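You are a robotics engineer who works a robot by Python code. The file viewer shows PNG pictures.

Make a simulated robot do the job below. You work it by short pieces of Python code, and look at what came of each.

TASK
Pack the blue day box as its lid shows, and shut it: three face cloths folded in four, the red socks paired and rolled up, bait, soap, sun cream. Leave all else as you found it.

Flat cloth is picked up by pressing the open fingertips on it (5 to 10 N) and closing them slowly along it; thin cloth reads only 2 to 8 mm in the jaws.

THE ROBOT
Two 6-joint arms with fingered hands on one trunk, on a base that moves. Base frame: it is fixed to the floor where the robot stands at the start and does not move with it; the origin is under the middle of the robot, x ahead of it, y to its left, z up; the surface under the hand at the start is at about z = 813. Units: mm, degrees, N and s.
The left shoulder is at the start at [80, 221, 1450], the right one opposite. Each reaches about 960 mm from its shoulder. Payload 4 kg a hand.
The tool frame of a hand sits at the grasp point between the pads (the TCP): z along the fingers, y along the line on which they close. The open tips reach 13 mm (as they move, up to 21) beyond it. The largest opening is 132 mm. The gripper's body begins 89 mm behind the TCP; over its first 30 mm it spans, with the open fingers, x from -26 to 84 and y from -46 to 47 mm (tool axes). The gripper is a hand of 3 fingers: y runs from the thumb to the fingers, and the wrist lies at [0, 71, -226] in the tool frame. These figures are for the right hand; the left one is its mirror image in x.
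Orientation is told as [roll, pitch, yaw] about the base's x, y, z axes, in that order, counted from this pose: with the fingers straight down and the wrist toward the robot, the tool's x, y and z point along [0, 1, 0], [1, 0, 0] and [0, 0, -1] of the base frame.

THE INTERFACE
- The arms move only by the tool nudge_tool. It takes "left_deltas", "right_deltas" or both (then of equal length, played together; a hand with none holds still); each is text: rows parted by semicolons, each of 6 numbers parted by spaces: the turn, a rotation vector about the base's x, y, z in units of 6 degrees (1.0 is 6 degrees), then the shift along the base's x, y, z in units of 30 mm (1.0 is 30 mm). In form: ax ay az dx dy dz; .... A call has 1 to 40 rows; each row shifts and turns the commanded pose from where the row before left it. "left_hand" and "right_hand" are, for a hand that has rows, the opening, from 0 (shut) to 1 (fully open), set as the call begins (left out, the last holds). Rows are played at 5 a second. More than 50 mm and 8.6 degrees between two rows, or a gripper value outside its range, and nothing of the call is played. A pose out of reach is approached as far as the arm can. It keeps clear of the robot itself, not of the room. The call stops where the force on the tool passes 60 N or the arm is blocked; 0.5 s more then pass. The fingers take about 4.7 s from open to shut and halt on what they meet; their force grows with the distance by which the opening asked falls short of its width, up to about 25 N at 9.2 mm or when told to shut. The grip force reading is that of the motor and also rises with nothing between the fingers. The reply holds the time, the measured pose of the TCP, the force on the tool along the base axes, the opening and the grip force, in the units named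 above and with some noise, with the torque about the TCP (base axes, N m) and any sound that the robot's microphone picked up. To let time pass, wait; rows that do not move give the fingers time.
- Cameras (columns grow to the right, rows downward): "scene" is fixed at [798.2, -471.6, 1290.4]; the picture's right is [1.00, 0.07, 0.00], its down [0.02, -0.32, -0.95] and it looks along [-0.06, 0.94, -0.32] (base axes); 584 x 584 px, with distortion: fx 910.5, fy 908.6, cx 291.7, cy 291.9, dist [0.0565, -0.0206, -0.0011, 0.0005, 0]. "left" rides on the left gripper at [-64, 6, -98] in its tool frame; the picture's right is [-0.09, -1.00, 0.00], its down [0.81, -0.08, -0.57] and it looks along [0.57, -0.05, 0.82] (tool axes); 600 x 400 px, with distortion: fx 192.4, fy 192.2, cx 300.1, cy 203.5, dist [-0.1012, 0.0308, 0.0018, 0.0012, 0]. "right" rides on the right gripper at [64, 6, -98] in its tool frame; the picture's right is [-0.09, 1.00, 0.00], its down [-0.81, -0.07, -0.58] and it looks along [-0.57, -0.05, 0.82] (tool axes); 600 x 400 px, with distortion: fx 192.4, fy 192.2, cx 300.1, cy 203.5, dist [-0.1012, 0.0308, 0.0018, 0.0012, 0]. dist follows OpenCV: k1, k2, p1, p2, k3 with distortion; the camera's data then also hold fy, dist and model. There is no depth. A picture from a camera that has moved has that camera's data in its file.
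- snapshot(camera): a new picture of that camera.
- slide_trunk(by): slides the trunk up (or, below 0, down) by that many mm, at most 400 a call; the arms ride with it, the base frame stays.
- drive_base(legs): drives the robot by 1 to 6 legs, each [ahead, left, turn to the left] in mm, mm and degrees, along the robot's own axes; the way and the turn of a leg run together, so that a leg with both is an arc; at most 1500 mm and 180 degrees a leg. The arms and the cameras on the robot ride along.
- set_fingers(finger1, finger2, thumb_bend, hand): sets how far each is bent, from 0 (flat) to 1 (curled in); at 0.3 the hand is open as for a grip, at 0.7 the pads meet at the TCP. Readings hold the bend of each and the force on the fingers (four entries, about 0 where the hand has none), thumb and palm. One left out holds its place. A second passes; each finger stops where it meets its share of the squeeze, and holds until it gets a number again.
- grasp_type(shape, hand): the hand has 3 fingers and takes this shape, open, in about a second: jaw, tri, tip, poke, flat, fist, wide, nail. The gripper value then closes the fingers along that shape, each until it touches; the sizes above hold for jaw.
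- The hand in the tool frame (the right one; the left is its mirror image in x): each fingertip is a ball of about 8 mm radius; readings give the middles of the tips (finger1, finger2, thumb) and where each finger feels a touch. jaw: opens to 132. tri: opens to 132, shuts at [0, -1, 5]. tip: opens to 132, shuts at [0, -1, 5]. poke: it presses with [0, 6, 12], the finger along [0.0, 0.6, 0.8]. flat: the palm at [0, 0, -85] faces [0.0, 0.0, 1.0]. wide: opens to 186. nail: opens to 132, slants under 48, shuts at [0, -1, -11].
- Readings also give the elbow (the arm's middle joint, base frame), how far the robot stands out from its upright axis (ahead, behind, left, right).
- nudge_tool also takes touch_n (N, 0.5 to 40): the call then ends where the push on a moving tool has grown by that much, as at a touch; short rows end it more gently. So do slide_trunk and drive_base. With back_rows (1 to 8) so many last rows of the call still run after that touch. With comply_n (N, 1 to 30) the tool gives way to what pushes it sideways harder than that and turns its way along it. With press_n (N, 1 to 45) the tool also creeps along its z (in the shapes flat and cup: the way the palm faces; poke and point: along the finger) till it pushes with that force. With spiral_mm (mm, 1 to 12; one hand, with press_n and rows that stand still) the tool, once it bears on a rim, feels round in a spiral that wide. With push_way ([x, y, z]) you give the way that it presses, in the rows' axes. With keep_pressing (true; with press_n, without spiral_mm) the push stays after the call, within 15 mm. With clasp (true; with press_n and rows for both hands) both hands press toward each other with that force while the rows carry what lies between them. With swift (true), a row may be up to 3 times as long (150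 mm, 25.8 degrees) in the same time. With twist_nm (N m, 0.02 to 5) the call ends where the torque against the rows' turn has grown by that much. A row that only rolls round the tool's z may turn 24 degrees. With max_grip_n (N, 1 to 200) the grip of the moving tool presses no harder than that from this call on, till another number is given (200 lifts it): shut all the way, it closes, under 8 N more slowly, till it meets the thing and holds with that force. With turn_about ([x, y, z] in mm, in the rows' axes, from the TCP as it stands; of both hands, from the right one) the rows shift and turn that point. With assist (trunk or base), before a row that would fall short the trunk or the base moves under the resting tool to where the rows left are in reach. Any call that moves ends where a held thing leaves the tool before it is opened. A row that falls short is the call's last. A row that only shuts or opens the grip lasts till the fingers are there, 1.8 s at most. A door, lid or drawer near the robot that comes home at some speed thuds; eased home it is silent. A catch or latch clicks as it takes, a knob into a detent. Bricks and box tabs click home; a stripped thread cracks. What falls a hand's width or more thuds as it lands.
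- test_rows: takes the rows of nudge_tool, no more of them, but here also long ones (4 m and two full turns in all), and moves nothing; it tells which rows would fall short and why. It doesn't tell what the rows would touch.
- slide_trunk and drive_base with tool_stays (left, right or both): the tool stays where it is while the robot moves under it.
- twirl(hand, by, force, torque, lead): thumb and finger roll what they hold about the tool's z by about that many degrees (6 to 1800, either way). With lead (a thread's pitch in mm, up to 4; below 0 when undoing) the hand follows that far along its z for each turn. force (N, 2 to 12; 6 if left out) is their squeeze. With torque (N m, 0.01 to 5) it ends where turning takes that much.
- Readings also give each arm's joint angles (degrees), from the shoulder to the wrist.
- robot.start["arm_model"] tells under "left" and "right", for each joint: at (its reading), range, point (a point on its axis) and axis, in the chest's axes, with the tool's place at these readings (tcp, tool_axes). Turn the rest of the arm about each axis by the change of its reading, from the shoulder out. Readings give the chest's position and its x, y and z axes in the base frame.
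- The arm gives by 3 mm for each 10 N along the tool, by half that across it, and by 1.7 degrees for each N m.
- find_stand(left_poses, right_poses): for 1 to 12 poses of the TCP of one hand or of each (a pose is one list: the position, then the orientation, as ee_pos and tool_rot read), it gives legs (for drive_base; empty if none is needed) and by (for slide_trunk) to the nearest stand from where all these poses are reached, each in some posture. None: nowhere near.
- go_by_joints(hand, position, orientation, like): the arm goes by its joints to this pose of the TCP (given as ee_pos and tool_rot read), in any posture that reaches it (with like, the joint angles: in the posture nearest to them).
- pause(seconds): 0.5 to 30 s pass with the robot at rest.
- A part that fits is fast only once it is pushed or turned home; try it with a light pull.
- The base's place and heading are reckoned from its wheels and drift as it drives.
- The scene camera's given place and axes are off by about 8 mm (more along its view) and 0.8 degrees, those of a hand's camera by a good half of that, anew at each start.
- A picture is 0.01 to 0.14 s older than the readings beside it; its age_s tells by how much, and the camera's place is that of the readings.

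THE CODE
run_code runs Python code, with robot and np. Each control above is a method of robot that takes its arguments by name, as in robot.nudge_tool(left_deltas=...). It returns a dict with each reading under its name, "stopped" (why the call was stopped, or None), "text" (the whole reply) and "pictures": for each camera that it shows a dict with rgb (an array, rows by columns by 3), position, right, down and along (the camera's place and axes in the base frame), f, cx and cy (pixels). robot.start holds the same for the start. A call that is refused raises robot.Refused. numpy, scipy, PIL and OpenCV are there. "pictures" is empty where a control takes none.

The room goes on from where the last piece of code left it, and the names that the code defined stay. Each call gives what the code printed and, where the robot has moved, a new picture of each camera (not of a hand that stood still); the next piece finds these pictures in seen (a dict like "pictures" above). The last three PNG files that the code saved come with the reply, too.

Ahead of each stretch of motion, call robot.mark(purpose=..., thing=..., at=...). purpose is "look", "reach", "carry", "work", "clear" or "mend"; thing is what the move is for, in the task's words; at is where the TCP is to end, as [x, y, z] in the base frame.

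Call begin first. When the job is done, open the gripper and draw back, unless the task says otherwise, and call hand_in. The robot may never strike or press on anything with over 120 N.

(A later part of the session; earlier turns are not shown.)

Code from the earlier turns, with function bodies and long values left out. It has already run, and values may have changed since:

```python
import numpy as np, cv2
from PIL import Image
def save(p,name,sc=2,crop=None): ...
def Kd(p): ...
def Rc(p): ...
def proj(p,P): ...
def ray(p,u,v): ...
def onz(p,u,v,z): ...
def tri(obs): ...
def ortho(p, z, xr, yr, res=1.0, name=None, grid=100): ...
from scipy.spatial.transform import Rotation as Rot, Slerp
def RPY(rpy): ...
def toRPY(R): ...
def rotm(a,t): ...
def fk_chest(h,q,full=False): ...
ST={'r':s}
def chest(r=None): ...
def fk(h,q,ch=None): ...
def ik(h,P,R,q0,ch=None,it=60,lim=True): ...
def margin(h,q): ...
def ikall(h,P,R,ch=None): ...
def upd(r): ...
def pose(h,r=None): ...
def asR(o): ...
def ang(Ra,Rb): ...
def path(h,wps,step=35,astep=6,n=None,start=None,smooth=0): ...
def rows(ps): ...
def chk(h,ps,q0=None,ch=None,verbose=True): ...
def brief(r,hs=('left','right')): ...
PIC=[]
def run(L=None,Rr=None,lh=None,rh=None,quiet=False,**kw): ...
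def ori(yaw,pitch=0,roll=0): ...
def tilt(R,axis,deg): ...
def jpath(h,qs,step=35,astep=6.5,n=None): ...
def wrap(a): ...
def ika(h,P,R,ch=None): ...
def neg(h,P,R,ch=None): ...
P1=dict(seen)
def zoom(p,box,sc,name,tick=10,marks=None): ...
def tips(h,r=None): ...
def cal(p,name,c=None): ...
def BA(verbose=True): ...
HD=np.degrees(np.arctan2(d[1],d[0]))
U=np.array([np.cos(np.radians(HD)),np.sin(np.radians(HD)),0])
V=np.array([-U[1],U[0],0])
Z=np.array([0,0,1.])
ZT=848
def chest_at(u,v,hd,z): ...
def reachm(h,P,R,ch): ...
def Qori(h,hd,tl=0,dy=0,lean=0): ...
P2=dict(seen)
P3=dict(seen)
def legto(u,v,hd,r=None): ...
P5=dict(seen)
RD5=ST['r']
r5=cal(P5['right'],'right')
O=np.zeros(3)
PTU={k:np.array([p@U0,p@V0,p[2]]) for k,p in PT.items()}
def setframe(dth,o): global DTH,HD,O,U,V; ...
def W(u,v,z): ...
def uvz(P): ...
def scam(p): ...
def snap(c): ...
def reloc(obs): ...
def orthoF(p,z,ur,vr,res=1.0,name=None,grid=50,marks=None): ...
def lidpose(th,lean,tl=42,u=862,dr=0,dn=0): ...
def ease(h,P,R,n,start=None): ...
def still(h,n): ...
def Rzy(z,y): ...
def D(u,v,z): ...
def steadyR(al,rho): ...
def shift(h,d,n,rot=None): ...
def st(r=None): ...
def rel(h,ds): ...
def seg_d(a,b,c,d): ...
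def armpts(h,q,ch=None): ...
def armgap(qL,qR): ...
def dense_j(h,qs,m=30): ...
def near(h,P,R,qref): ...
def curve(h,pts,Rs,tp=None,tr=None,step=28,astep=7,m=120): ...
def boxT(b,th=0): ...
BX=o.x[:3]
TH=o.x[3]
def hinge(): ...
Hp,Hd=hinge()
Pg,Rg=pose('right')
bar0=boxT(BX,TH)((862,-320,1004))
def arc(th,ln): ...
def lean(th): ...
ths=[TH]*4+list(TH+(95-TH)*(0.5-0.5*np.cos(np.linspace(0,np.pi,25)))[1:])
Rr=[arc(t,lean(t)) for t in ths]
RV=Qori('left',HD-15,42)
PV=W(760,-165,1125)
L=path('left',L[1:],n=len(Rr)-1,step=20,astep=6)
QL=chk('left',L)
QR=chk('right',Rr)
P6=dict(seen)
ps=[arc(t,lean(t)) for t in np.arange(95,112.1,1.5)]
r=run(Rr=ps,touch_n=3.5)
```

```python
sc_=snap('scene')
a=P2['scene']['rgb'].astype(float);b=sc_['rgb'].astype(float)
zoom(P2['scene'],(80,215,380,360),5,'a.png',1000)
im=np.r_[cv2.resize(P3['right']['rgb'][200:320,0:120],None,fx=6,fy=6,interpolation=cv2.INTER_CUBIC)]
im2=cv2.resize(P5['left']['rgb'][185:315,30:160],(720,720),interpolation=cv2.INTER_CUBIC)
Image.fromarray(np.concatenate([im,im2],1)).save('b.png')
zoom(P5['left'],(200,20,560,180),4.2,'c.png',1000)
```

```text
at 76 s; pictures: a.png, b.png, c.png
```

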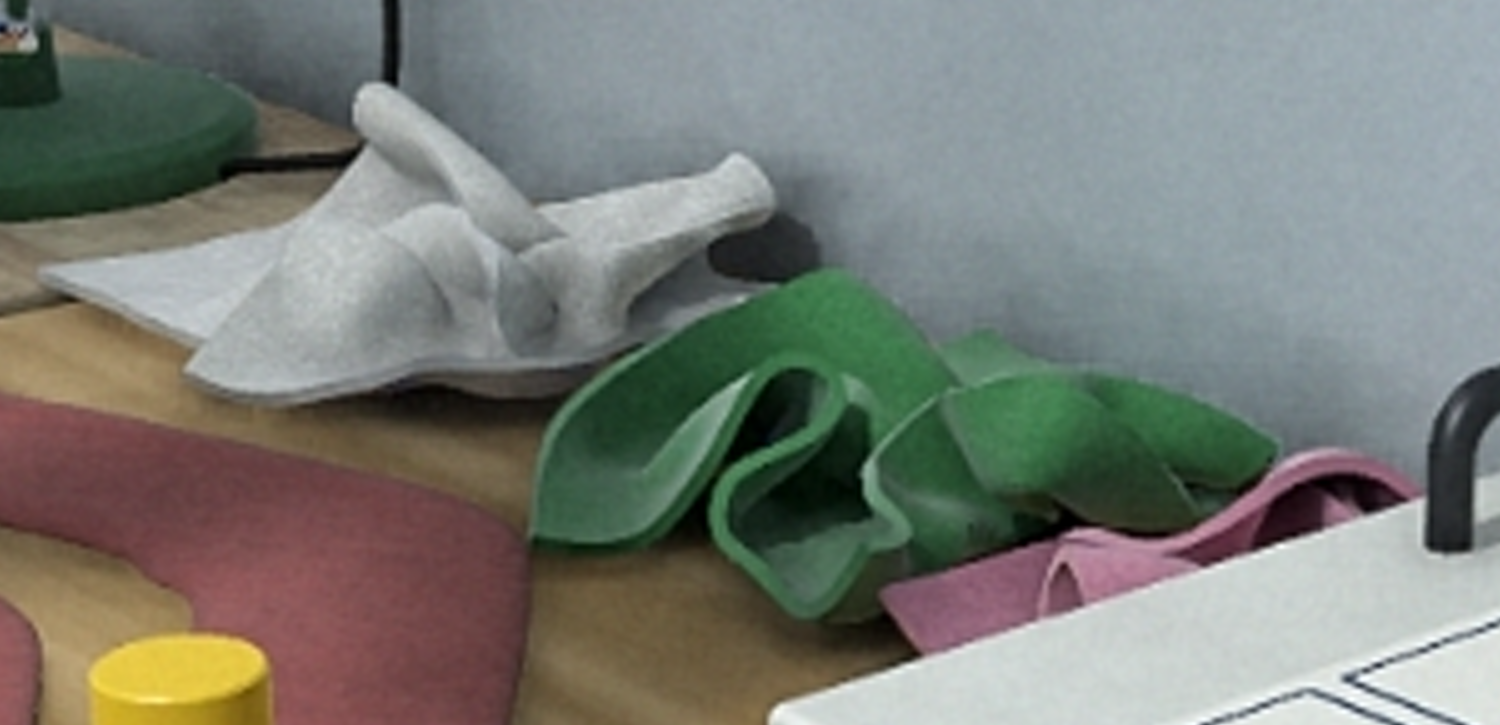

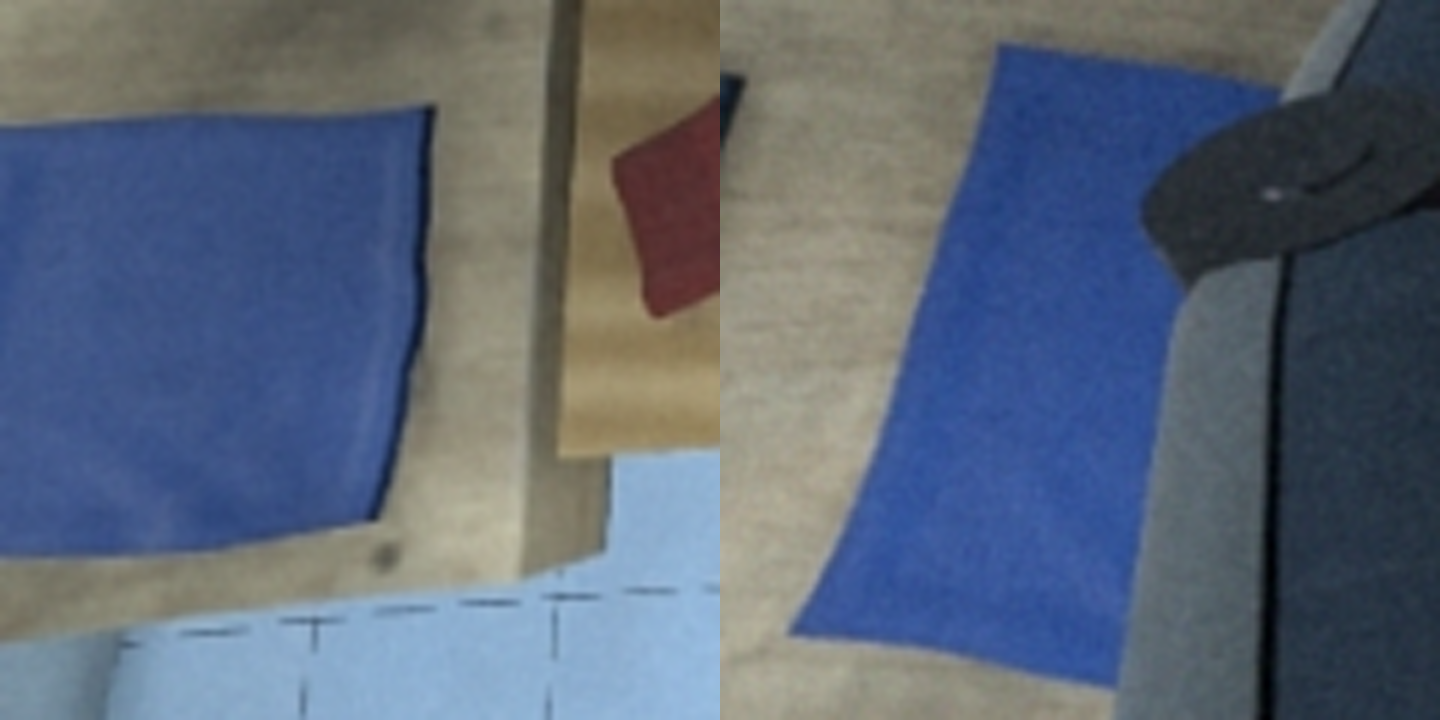

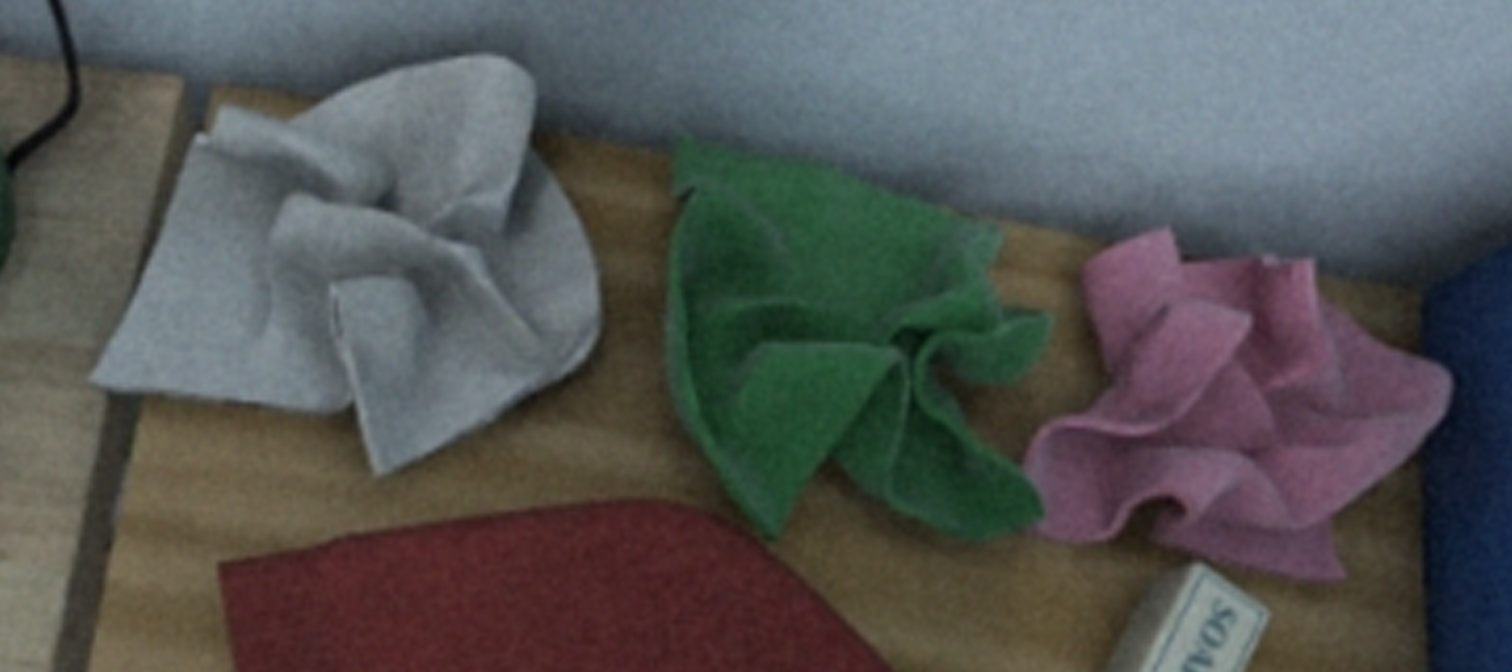

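```python
def gray(p): return cv2.cvtColor(p['rgb'],cv2.COLOR_RGB2GRAY).astype(np.float32)
def edge(g): 
    g=np.log(cv2.GaussianBlur(g,(0,0),0.8)+10);return g-cv2.GaussianBlur(g,(0,0),4)
lst=[P1['scene'],P2['scene'],P3['scene'],P5['scene']]+[p['scene'] for p in PIC[-6:]]
ref=edge(gray(P2['scene']))
regs={'whiteL':(88,262,150,298),'whiteTop':(148,230,190,262),'greenL':(186,290,225,328),'greenLoop':(220,300,262,340),'sock':(20,288,100,320),'lamp':(35,232,90,260),'sun':(95,340,140,420),'socktoe':(0,390,85,425)}
for n,(x0,y0,x1,y1) in regs.items():
    out=[]
    for p in lst:
        e=edge(gray(p));M=np.eye(2,3,dtype=np.float32)
        try:
            cc,M=cv2.findTransformECC(ref[y0:y1,x0:x1],e[y0:y1,x0:x1],M,cv2.MOTION_TRANSLATION,(3,100,1e-5),None,1);out.append('(%.2f,%.2f|%.2f)'%(M[0,2],M[1,2],cc))
        except Exception as ex:out.append('x')
    print(n,' '.join(out))
lc=snap('left')
a=orthoF(lc,ZT+10,(850,1120),(-320,420),0.5,None,0)
Image.fromarray((255*(a/255.)**0.8).astype(np.uint8)).save('a.png')
save(P2['right'],'b.png',6,(370,80,500,190))
```

```text
whiteL (-0.23,0.13|0.98) (-0.00,-0.00|1.00) (0.42,-0.25|0.95) (0.50,-0.25|0.97)
whiteTop (-0.07,0.04|0.95) (-0.00,-0.00|1.00) (0.08,0.00|0.99) (0.11,0.08|0.94)
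greenL (-0.02,0.09|0.97) (-0.00,0.00|1.00) (0.04,-0.04|0.99) (-0.09,-0.01|0.98)
greenLoop (-0.42,0.27|0.51) (-0.00,-0.00|1.00) (0.04,0.04|0.96) (-0.04,-0.08|0.92)
sock (0.65,-0.03|0.82) (0.00,0.00|1.00) (0.08,-0.06|0.97) (1.79,0.85|0.39)
lamp (0.02,0.05|0.90) (0.00,0.00|1.00) (0.06,-0.02|0.99) (7.07,0.14|0.19)
sun (-0.04,0.00|0.96) (-0.00,0.00|1.00) (-0.08,-0.01|0.92) (-0.09,-0.02|0.94)
socktoe (-0.10,0.10|0.97) (0.00,-0.00|1.00) (0.01,-0.22|0.92) (-0.10,0.16|0.85)
at 76 s; pictures: a.png, b.png
```

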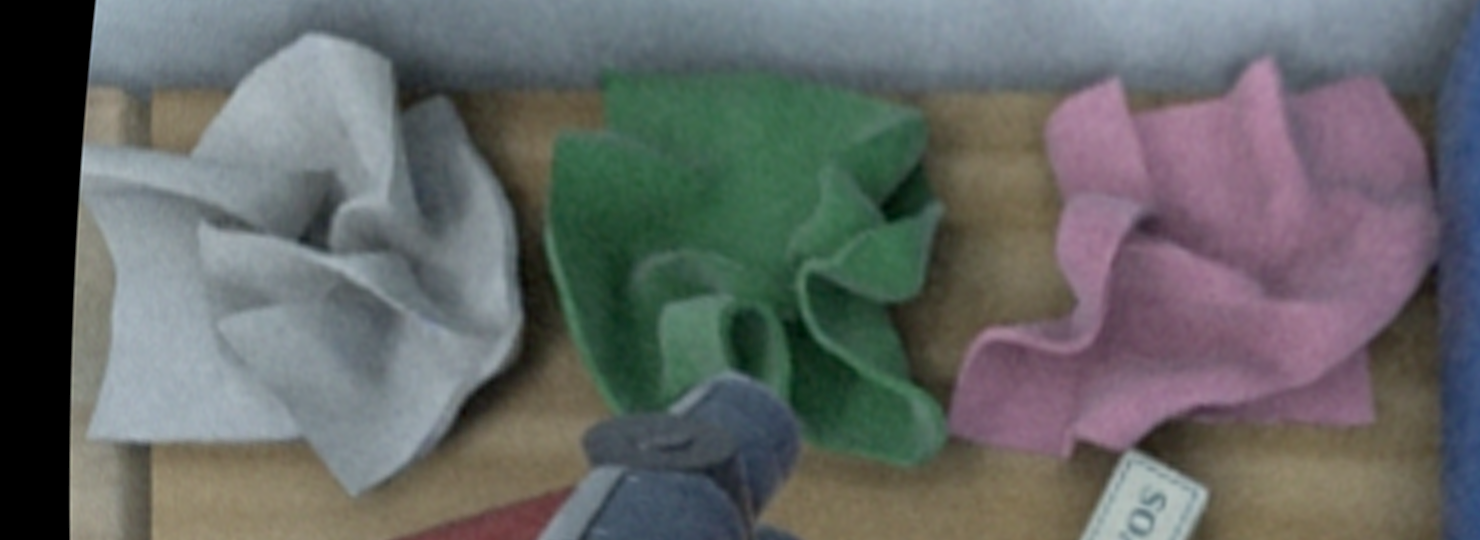

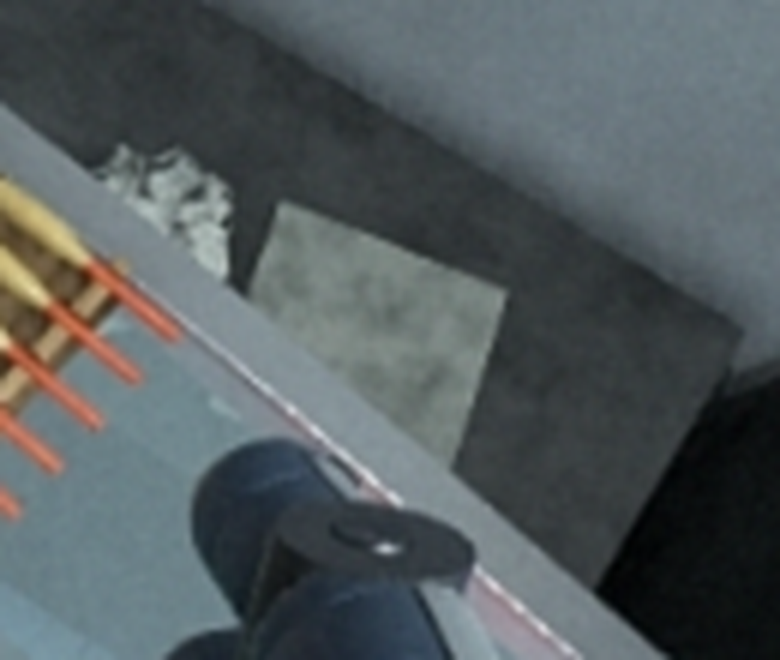

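```python
ims=[P1['scene'],P2['scene'],P3['scene'],P6['scene'],sc_]
for n,(x0,y0,x1,y1) in dict(whiteL=(88,264,150,298),greenL=(186,296,225,328),greenLoop=(220,300,262,340),lamp=(35,232,90,260),sock=(20,288,100,320)).items():
    out=[]
    for p in ims:
        M=np.eye(2,3,dtype=np.float32)
        try:
            cc,M=cv2.findTransformECC(ref[y0:y1,x0:x1],edge(gray(p))[y0:y1,x0:x1],M,cv2.MOTION_TRANSLATION,(3,100,1e-5),None,1);out.append('(%.2f,%.2f|%.2f)'%(M[0,2],M[1,2],cc))
        except Exception as ex:out.append('x')
    print(n,' '.join(out))
f=lambda p:cv2.resize(p['rgb'][225:355,80:390],None,fx=4.5,fy=4.5,interpolation=cv2.INTER_CUBIC)
Image.fromarray(np.r_[f(P2['scene']),f(sc_)]).save('a.png')
```

```text
whiteL (-0.22,0.10|0.98) (0.00,0.00|1.00) (0.42,-0.26|0.95) x (0.26,-0.16|0.95)
greenL (-0.03,0.09|0.97) (0.00,-0.00|1.00) (0.03,-0.08|0.99) (0.01,-0.06|0.74) (-0.08,-0.09|0.97)
greenLoop (-0.42,0.27|0.51) (-0.00,-0.00|1.00) (0.04,0.04|0.96) (0.16,-0.32|0.79) (0.12,-0.18|0.91)
lamp (0.02,0.05|0.90) (0.00,0.00|1.00) (0.06,-0.02|0.99) (0.03,0.04|0.99) (0.11,0.06|0.98)
sock (0.65,-0.03|0.82) (0.00,0.00|1.00) (0.08,-0.06|0.97) (0.13,-0.03|0.96) (0.15,-0.01|0.96)
at 76 s; pictures: a.png
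```

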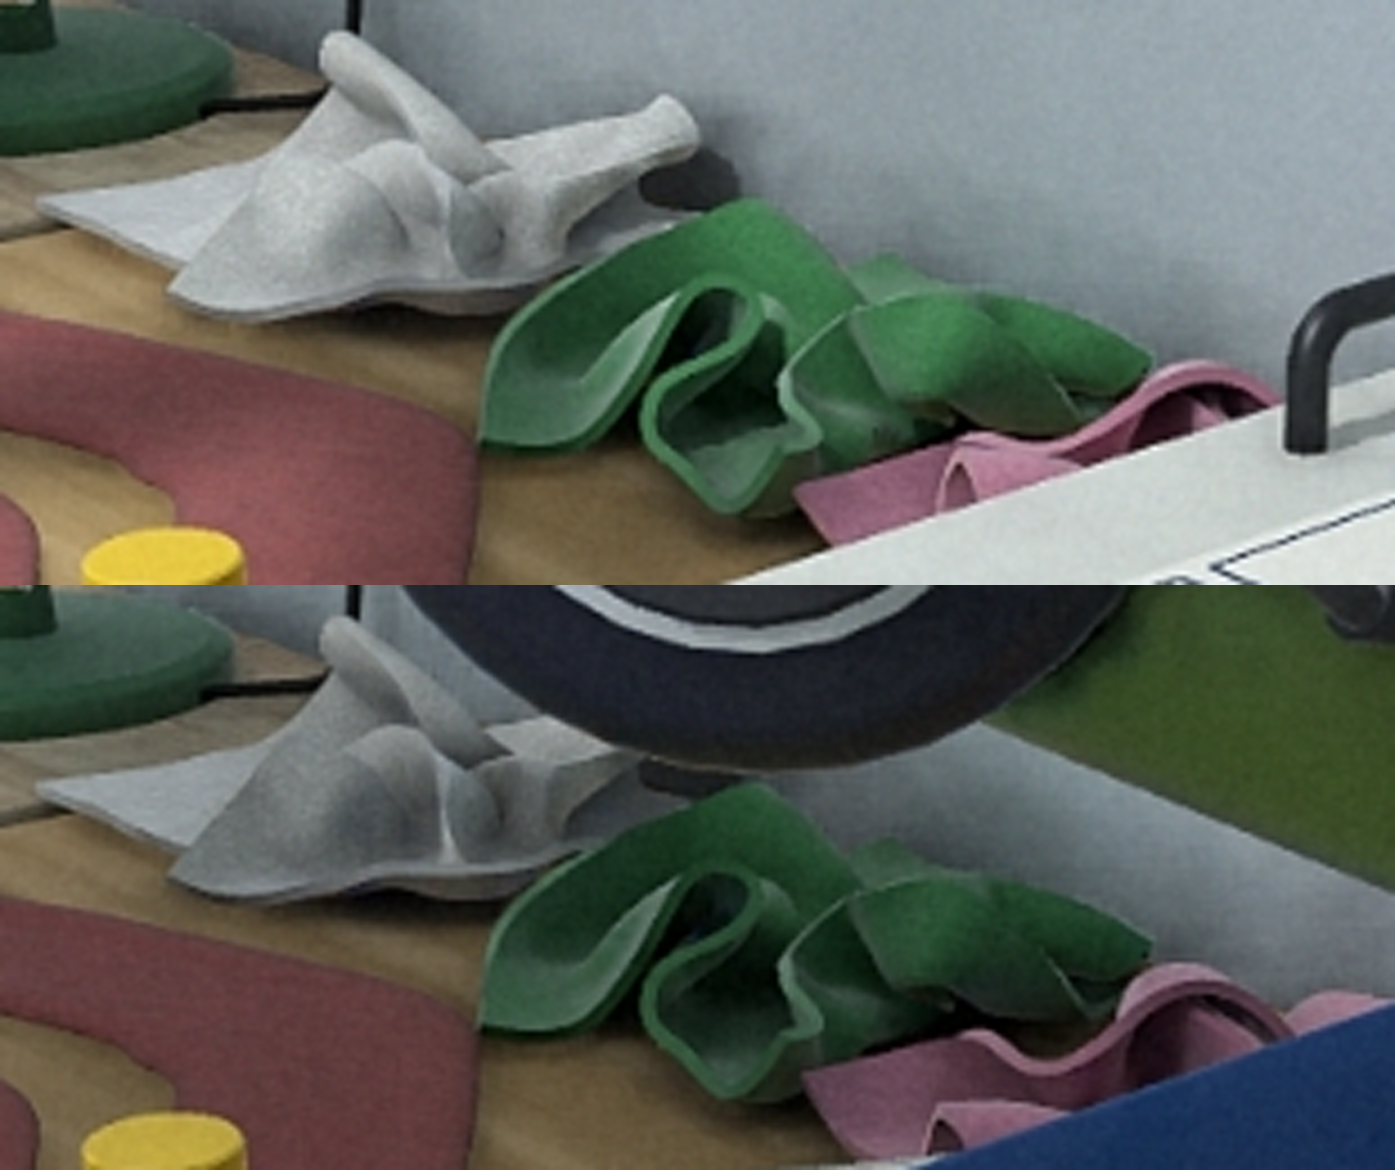

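```python
zoom(lc,(310,0,530,270),5,'a.png',10)
zoom(sc_,(230,280,584,584),4,'b.png',10)
orthoF(lc,964,(640,1110),(-560,-270),0.5,'c.png',20)
```

```text
at 76 s; pictures: a.png, b.png, c.png
```

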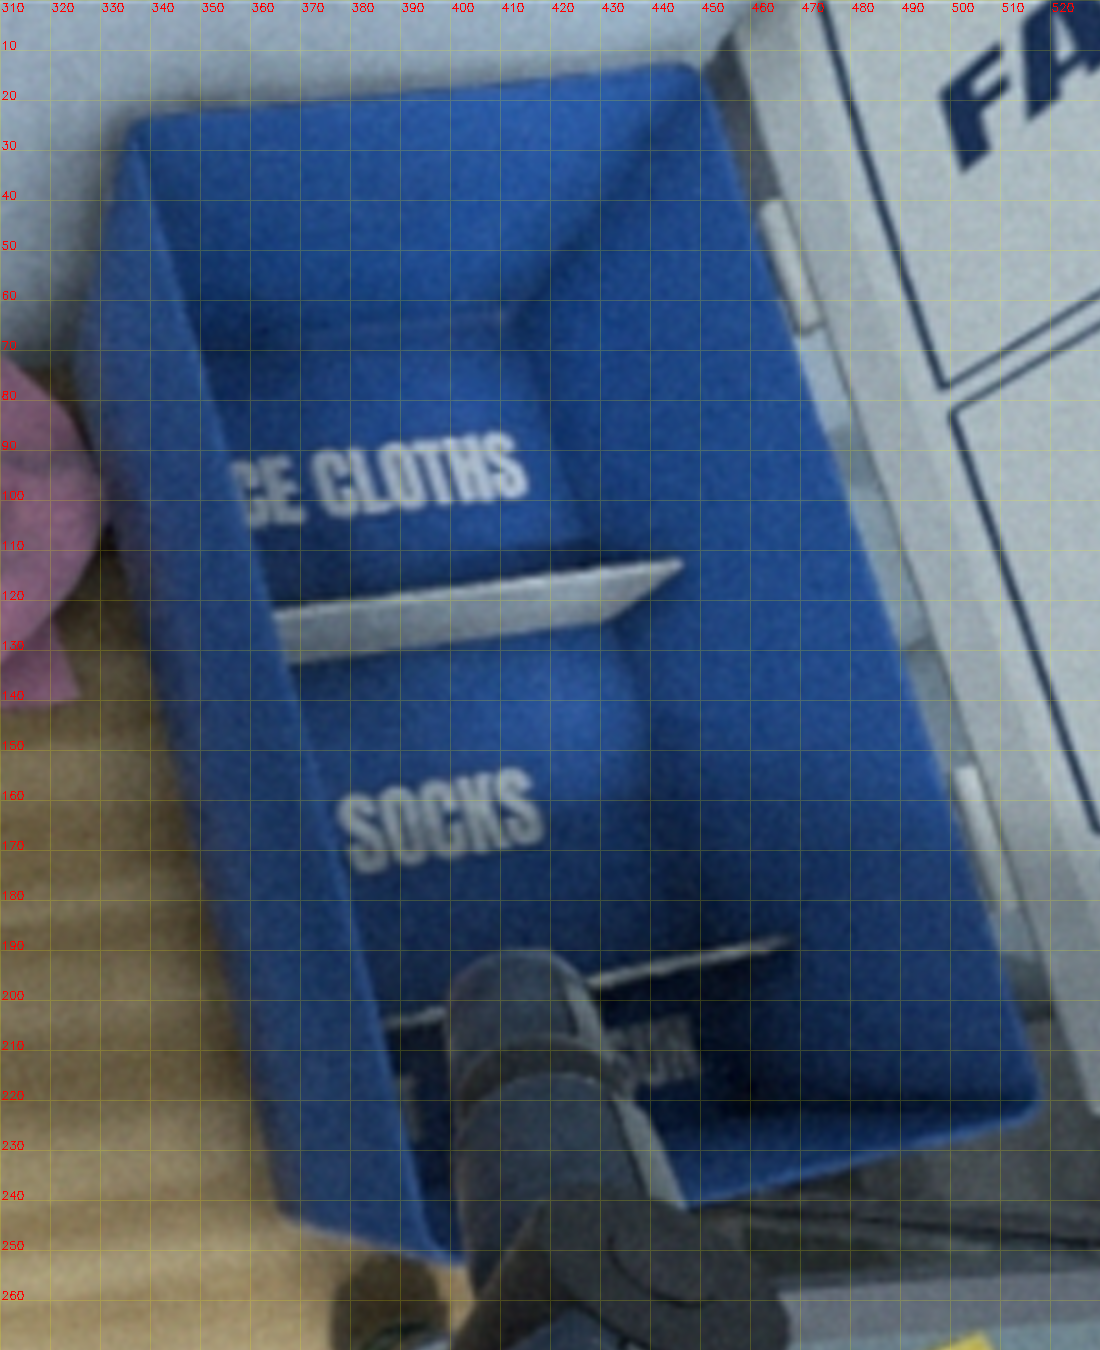

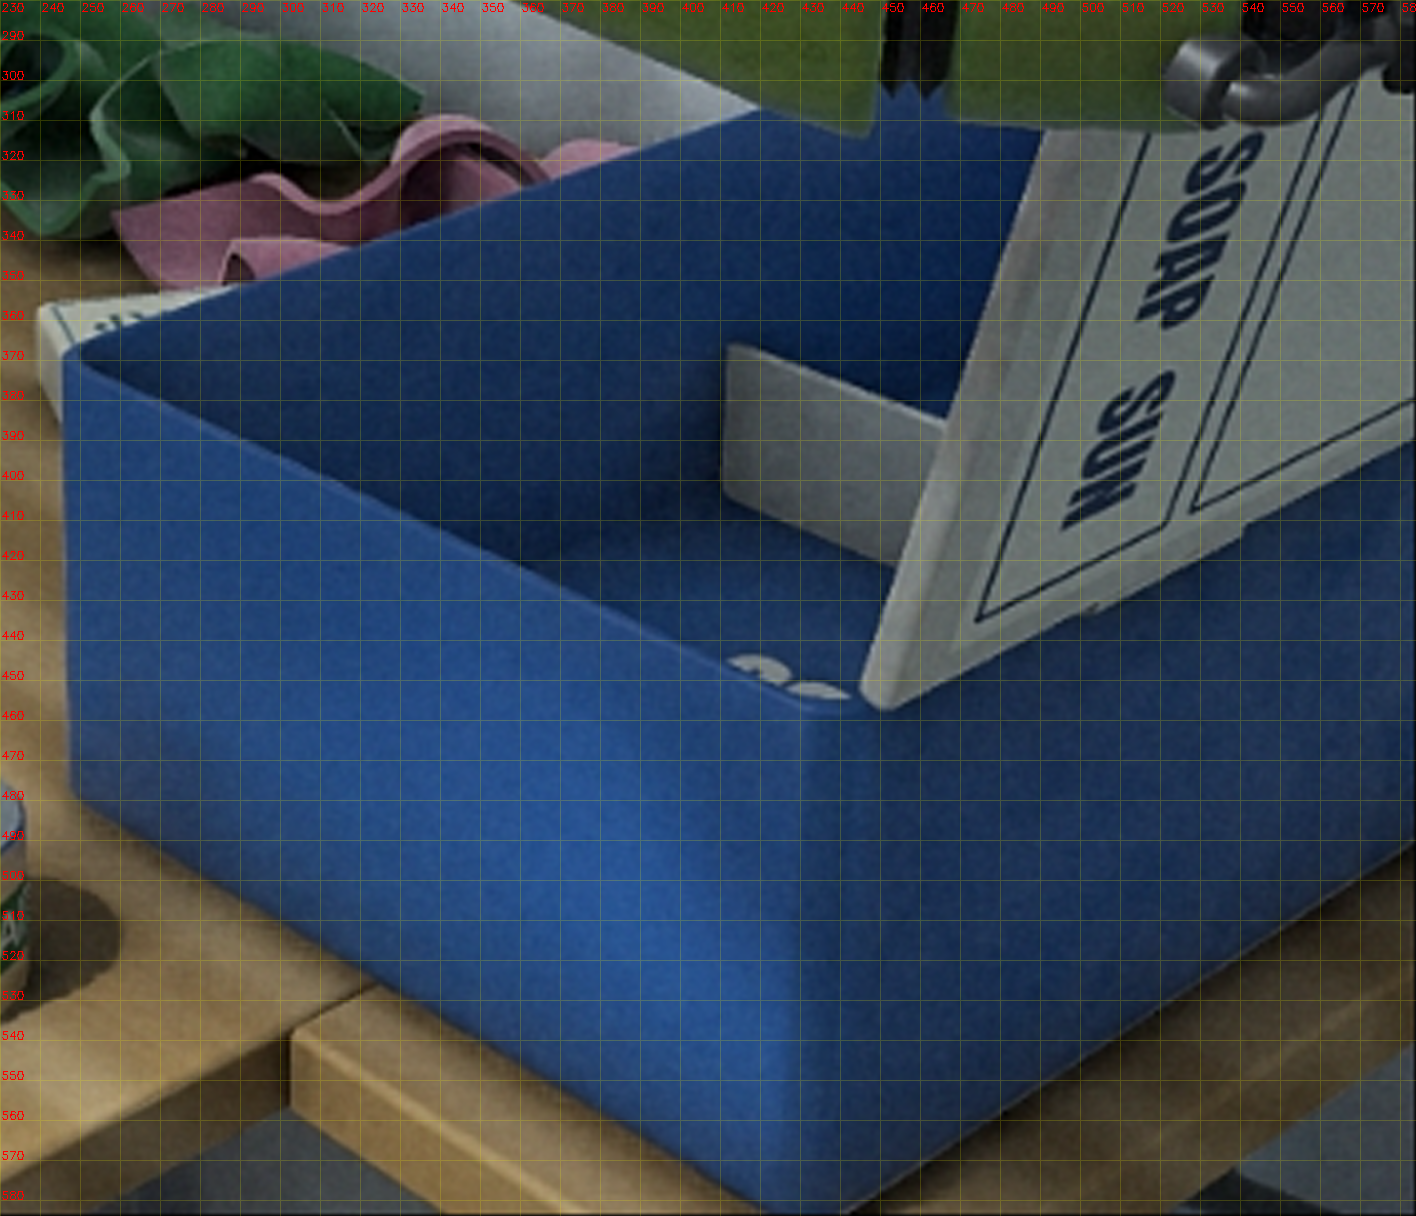

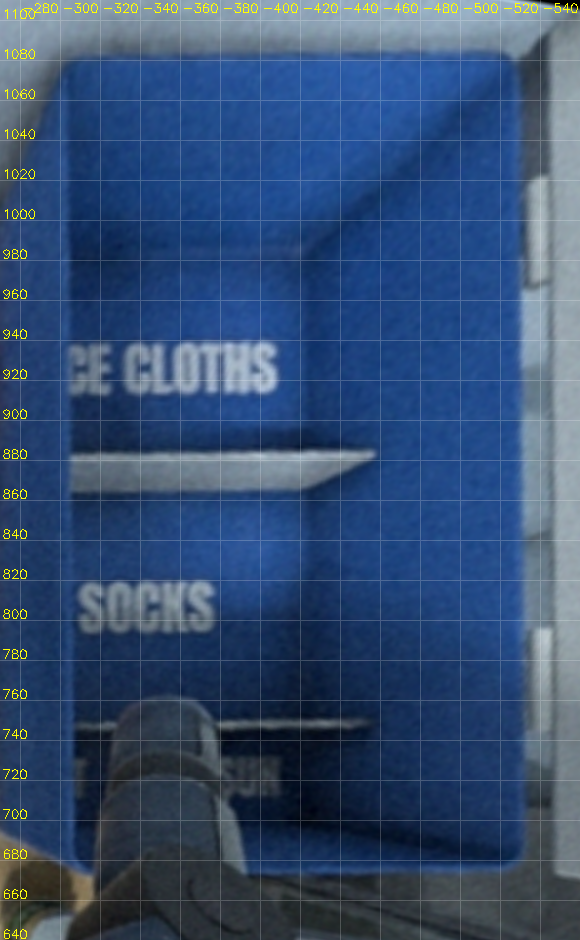

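```python
for n,a,b in[('fn',(246.5,368.5),(394.5,251)),('hn',(436,457),(517.5,222))]:
    X,e=tri([(sc_,*a),(lc,*b)]);print(n,uvz(X),e)
for z in(966,969):print(z,[uvz(onz(lc,*p,z)) for p in((336,24),(449,12.5),(518,222),(394.5,251))])
for z in(851,895,900,905):print(z,'scene',uvz(onz(sc_,411,366 if z>860 else 404,z)),'left far',uvz(onz(lc,446,112.7,z)),'near',uvz(onz(lc,467,188,z)),uvz(onz(lc,388,205,z)))
print('floor',[uvz(onz(lc,*p,851)) for p in((411,62),(431,124),(368,132.5))])
for k in('bait','sun','so1','so2','so3','so4'):print(k,PTU[k],proj(lc,W(*PTU[k])))
zoom(lc,(230,140,420,310),6,'a.png',10,proj(lc,[W(*PTU[k]) for k in('bait','sun','so1','so2','so3','so4')]))
print(uvz(onz(sc_,177,503,870)),uvz(onz(sc_,237,503,870)),np.linalg.norm(onz(sc_,175.5,484,891)-onz(sc_,237,483,891)),np.linalg.norm(onz(sc_,97.7,349,926)-onz(sc_,133.7,348,926)))
```

```text
fn [ 678.  -304.4  962.8] [0.3, 0.3]
hn [ 677.9 -527.8  963.9] [0.4, 0.4]
966 [array([1078.3, -302.2,  966. ]), array([1080.6, -524.1,  966. ]), array([ 678.4, -526.4,  966. ]), array([ 678.5, -302.5,  966. ])]
969 [array([1074.6, -300.6,  969. ]), array([1076.9, -520.1,  969. ]), array([ 679.1, -522.3,  969. ]), array([ 679.2, -301. ,  969. ])]
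851 scene [ 915.4 -302.4  851. ] left far [ 940.2 -579.   851. ] near [ 751.2 -574.2  851. ] [ 747.8 -371.4  851. ]
895 scene [ 918.  -297.8  895. ] left far [ 917.8 -531.3  895. ] near [ 750.3 -527.1  895. ] [ 747.3 -347.3  895. ]
900 scene [ 909.  -305.4  900. ] left far [ 915.3 -525.9  900. ] near [ 750.2 -521.8  900. ] [ 747.3 -344.6  900. ]
905 scene [ 899.9 -313.   905. ] left far [ 912.8 -520.5  905. ] near [ 750.1 -516.4  905. ] [ 747.2 -341.8  905. ]
floor [array([1087.6, -529.2,  851. ]), array([ 915.9, -529.1,  851. ]), array([ 914.4, -367.1,  851. ])]
bait [ 599.  -345.5  891.7] [[403.2 283.4]]
sun [ 661.3 -102.1  925.8] [[263.9 284. ]]
so1 [ 886.9 -144.3  875.4] [[269.3 155.3]]
so2 [ 867.6 -182.5  874.3] [[290.2 161.5]]
so3 [ 803.5 -149.6  874.7] [[279.2 196. ]]
so4 [ 823.6 -111.9  875.4] [[258.  189.2]]
[ 583.4 -324.2  870. ] [ 622.  -358.8  870. ] 52.41942587770361 38.03625724715496
at 76 s; pictures: a.png
```

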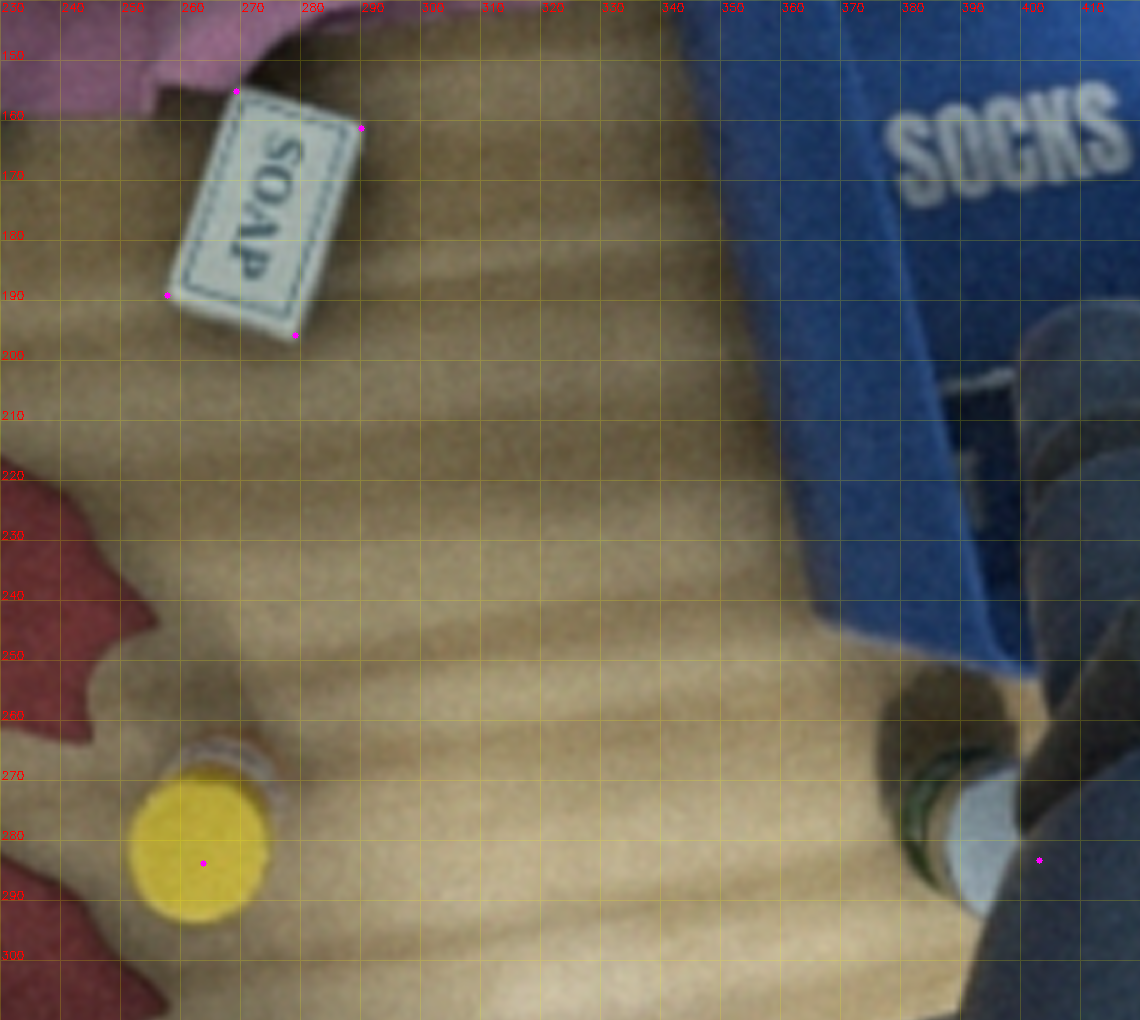

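```python
def intool(cam,rd,h,uv,x):
    P,R=pose(h,rd);o=R.T@(cam['position']-P);d=R.T@ray(cam,*uv);t=(x-o[0])/d[0];return o+t*d
print('open  thumb PIP',intool(r5,RD5,'right',(170,241),11),'f1 PIP',intool(r5,RD5,'right',(449,205),23),'f1 DIP',intool(r5,RD5,'right',(432,169),21))
rc=snap('right')
print('shut  thumb PIP',intool(rc,ST['r'],'right',(217,231),11),'f1 PIP',intool(rc,ST['r'],'right',(383,198),23),'f1 DIP',intool(rc,ST['r'],'right',(337,169),21))
print('disc',intool(rc,ST['r'],'right',(195,233),11),intool(rc,ST['r'],'right',(406,200),23))
print('base',intool(rc,ST['r'],'right',(200,340),11),intool(rc,ST['r'],'right',(430,315),23))
zoom(rc,(130,120,500,400),4,'a.png',20)
```

```text
open  thumb PIP [ 11.  -56.1 -46.5] f1 PIP [ 23.   56.4 -50.7] f1 DIP [ 21.   69.  -18.8]
shut  thumb PIP [ 11.  -35.7 -42. ] f1 PIP [ 23.   35.  -43.2] f1 DIP [ 21.   22.4 -10.7]
disc [ 11.  -46.3 -42.4] [ 23.   43.  -45.6]
base [ 11.  -25.5 -85.5] [ 23.   30.  -86.6]
at 76 s; pictures: a.png
```

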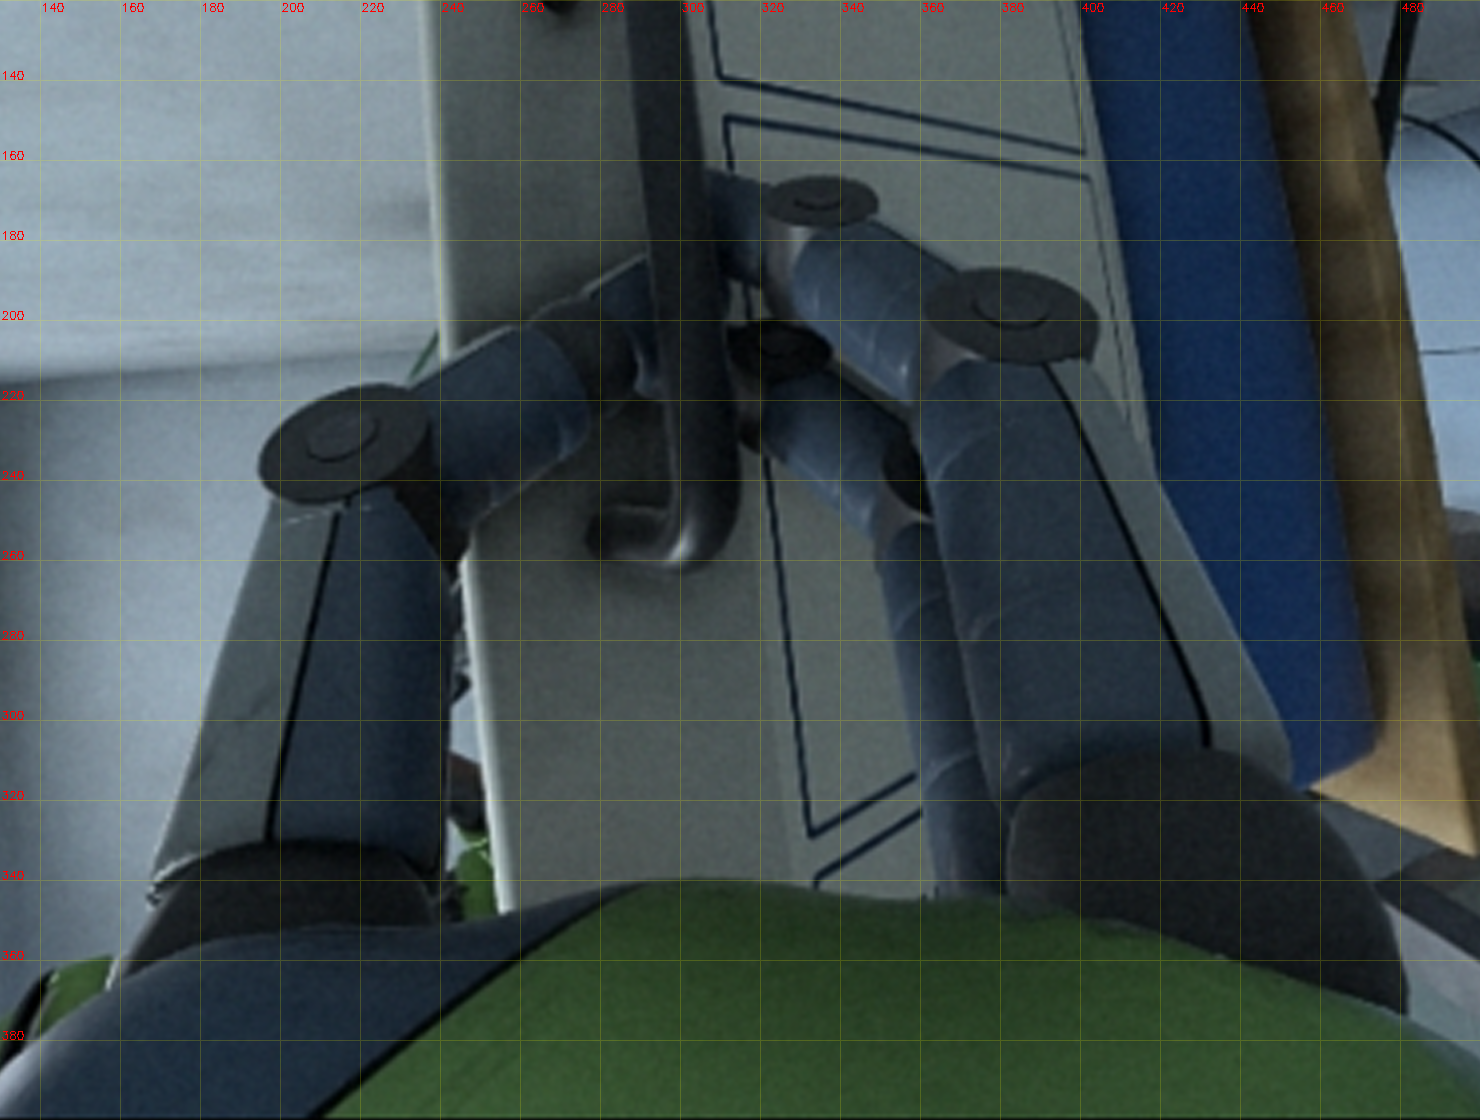

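```python
def Rv(yaw,tx=0,ly=0):
    """fingers down; tool y heads yaw from U; tx: tips swing toward +x (about y); ly: tips swing toward +y"""
    R=ori(HD+yaw);R=rotm(R[:,1],tx)@R;return rotm(R[:,0],-ly)@R
print(uvz(O+Rv(90,20)[:,2]*100),uvz(O+Rv(-90,20)[:,2]*100),uvz(O+Rv(90,0,20)[:,2]*100))
so=np.array([uvz(onz(lc,*p,875)) for p in((269,154),(291,161.3),(279.3,197.3),(257.3,189.5))]);print(so,so.mean(0))
d=(so[0]+so[1]-so[2]-so[3])/2;SOH=np.degrees(np.arctan2(d[1],d[0]));print(SOH,np.linalg.norm(d))
SO=so.mean(0)
print('sun',uvz(onz(lc,263.2,281.2,926)),uvz(onz(sc_,115.5,348.5,926)),'bait',uvz(onz(sc_,206,483.5,892)))
for tx in(0,-10,10,-15,15):
  for dy in(0,-5):
    print(tx,dy,neg('left',W(SO[0],SO[1],868),Rv(180+SOH+dy,tx)))
for tx in(0,-10,10):print('place',tx,neg('left',W(715,-425,872),Rv(90,tx)),neg('left',W(715,-425,1020),Rv(90,tx)))
for y in(90,110):print('sun',neg('left',W(663,-102,915),Rv(y,0,-10)),neg('left',W(715,-483,920),Rv(90,0,-10)),neg('left',W(715,-483,1060),Rv(90,0,-10)))
print('bait',neg('right',W(599,-345,884),Rv(-90,0,-8)),neg('right',W(599,-345,1020),Rv(-90,0,-8)),neg('right',W(715,-356,1020),Rv(-90,0,-8)),neg('right',W(715,-356,890),Rv(-90,0,-8)))
orthoF(lc,860,(780,960),(-240,-60),0.2,'a.png',20)
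```

```text
[-34.2   0.  -94. ] [ 34.2  -0.  -94. ] [  0.   34.2 -94. ]
[[ 889.8 -144.1  875. ]
 [ 867.4 -184.1  875. ]
 [ 800.9 -149.3  875. ]
 [ 823.4 -110.5  875. ]] [ 845.4 -147.   875. ]
-27.224349476734275 74.77176495162392
sun [ 665.8 -101.8  926. ] [ 661.3 -102.5  926. ] bait [ 599.5 -345.3  892. ]
0 0 [-30.   24.3   0.   63.4   0.5 -47.7 179.4]
0 -5 [-29.3  24.4   0.   63.3   5.4 -48.  171.8]
-10 0 [ -34.2   24.6    0.    62.3  -13.5  -47.8 -174.2]
-10 -5 [-33.6  24.    0.   63.4  -8.6 -47.1 178.2]
10 0 [-25.8  24.7   0.   62.1  14.6 -48.  173.1]
10 -5 [-25.2  25.6   0.   60.8  19.1 -49.1 165.8]
-15 0 [ -36.3   25.1    0.    60.9  -20.6  -48.  -171. ]
-15 -5 [ -35.6   24.     0.    62.5  -15.8  -46.8 -178.5]
15 0 [-23.7  25.3   0.   60.6  21.6 -48.2 169.9]
15 -5 [-23.2  26.5   0.   58.7  25.8 -49.8 162.8]
place 0 None [-52.9  43.    0.   57.2  26.5 -69.6 137.3]
place -10 [-55.7  42.7   0.   31.9  26.8 -39.6 123.5] [-55.7  38.    0.   65.5  18.2 -66.4 137.3]
place 10 None [-50.3  49.2   0.   44.9  34.6 -71.  136.1]
sun [-21.6  -1.4   0.  102.6  47.2 -83.6 110.6] None [-54.   46.7   0.   54.3  33.2 -62.5 135.7]
sun [-24.6  -6.3   0.  107.8  38.3 -68.3 127.8] None [-54.   46.7   0.   54.3  33.2 -62.5 135.7]
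bait [  29.3  -13.4    0.   109.9   46.6 -113.7   76.9] [  29.3   -8.8    0.   129.2   58.1 -128.4   98.9] [  23.5    7.6    0.   111.    56.1 -123.2  100.4] [  23.5    3.6    0.    93.7   47.6 -109.9   81.6]
at 76 s; pictures: a.png
```

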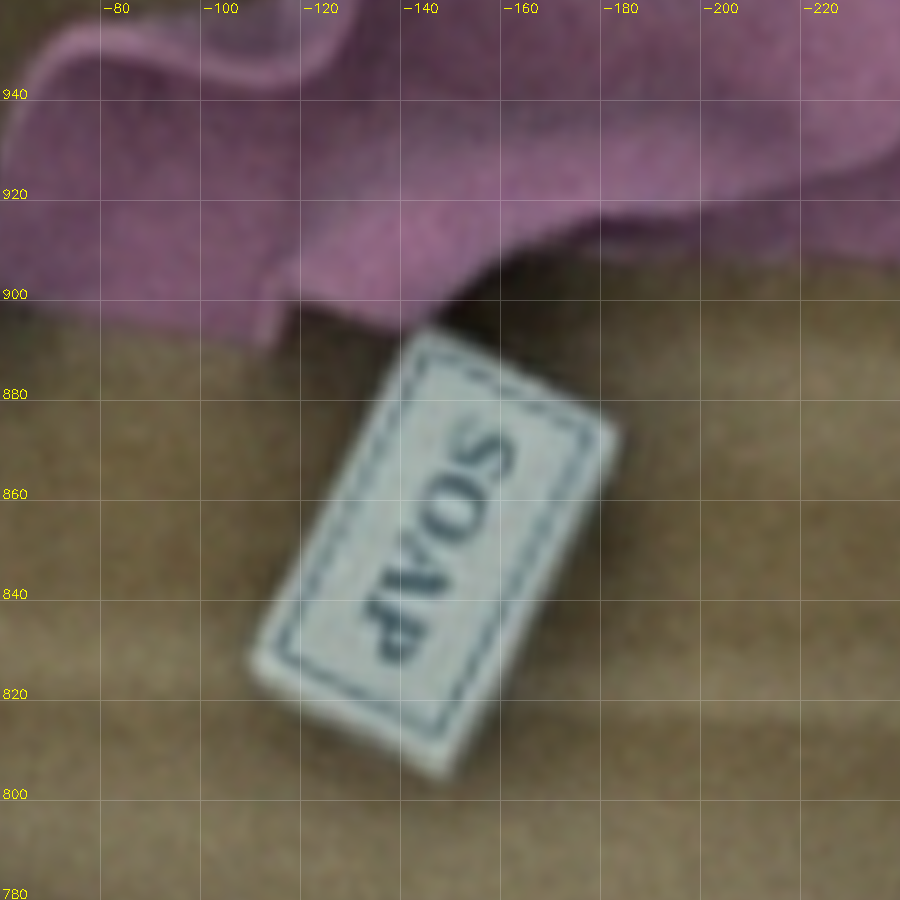

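```python
Pr,Rq=pose('right');up=np.cross(Rq[:,1],Hd);up*=np.sign(up@-V);print(uvz(O+up))
RP=Qori('right',HD,42);PP=W(520,-440,1165)
sl=Slerp([0,1],Rot.from_matrix([Rq,RP]))
Rr=curve('right',[Pr+up*26-U*6,W(770,-680,1190),W(630,-630,1190),PP],[Rq,sl(.25).as_matrix(),RP],tp=[0,.15,.4,.65,1],tr=[0,.15,.5,1],step=28)
Rr=[Rr[0]]*4+Rr
RSO=Rv(180+SOH-4,10);PSO=W(SO[0],SO[1],868)
L=path('left',[(PSO+Z*145,RSO)],n=len(Rr)-1)
QL=chk('left',L);QR=chk('right',Rr)
for p,q in list(zip(Rr,QR))[4::2]:print(uvz(p[0]),q,{k:uvz(v).round().tolist() for k,v in armpts('right',q).items() if k in('el','wr')})
print(robot.test_rows(left_deltas=rows(L),right_deltas=rows(Rr))['text'][:200])
```

```text
[ 0.  -0.9  0.4]
left n 23 err 14.7 margin 0.0 maxdj 3.6 end q [-25.3  26.4   0.   84.   14.3 -71.7 172. ]
right n 23 err 163.3 margin 0.0 maxdj 7.7 end q [  90.7  -10.     0.   147.   102.1 -115.    77.9]
[ 868.5 -608.6 1155.8] [  54.1   41.1    0.    47.   110.7 -107.6   80.9] {'el': [508.0, -530.0, 1212.0], 'wr': [723.0, -795.0, 1162.0]}
[ 843.2 -646.5 1174. ] [  58.1   44.     0.    46.8  108.9 -111.4   81.9] {'el': [500.0, -552.0, 1226.0], 'wr': [697.0, -832.0, 1192.0]}
[ 796.7 -670.7 1186.9] [  62.7   42.1    0.    55.2  108.1 -115.    85.6] {'el': [476.0, -557.0, 1216.0], 'wr': [651.0, -854.0, 1221.0]}
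[ 744.5 -680.6 1190. ] [  67.3   38.4    0.    65.1  107.9 -115.    88.5] {'el': [449.0, -553.0, 1199.0], 'wr': [598.0, -860.0, 1241.0]}
[ 692.2 -667.7 1190. ] [  71.4   32.4    0.    78.5  108.9 -115.    92.2] {'el': [421.0, -533.0, 1173.0], 'wr': [545.0, -842.0, 1259.0]}
[ 644.4 -642.7 1190. ] [  75.1   26.2    0.    92.8  109.7 -115.    94.4] {'el': [397.0, -506.0, 1149.0], 'wr': [495.0, -808.0, 1282.0]}
[ 606.8 -604.1 1189. ] [  77.9   19.4    0.   108.1  109.8 -115.    95.2] {'el': [377.0, -471.0, 1128.0], 'wr': [454.0, -755.0, 1305.0]}
[ 573.8 -561.6 1184.2] [  80.9   12.3    0.   122.1  109.8 -115.    94.1] {'el': [360.0, -430.0, 1111.0], 'wr': [417.0, -696.0, 1323.0]}
[ 546.7 -515.4 1177.1] [  84.3    4.6    0.   134.9  109.1 -115.    90.9] {'el': [345.0, -383.0, 1099.0], 'wr': [384.0, -631.0, 1333.0]}
[ 527.  -465.8 1169. ] [  88.2   -4.5    0.   146.8  107.  -115.    84.7] {'el': [336.0, -324.0, 1093.0], 'wr': [356.0, -563.0, 1340.0]}
left hand would fall short: row 23 (row 23: joint 6 at its end (1 is at the shoulder); short by 4.0 mm and 3.0 degrees; the last pose is in reach with the trunk moved by 100.0 mm; with assist the robo
at 76 s; pictures: scene
```

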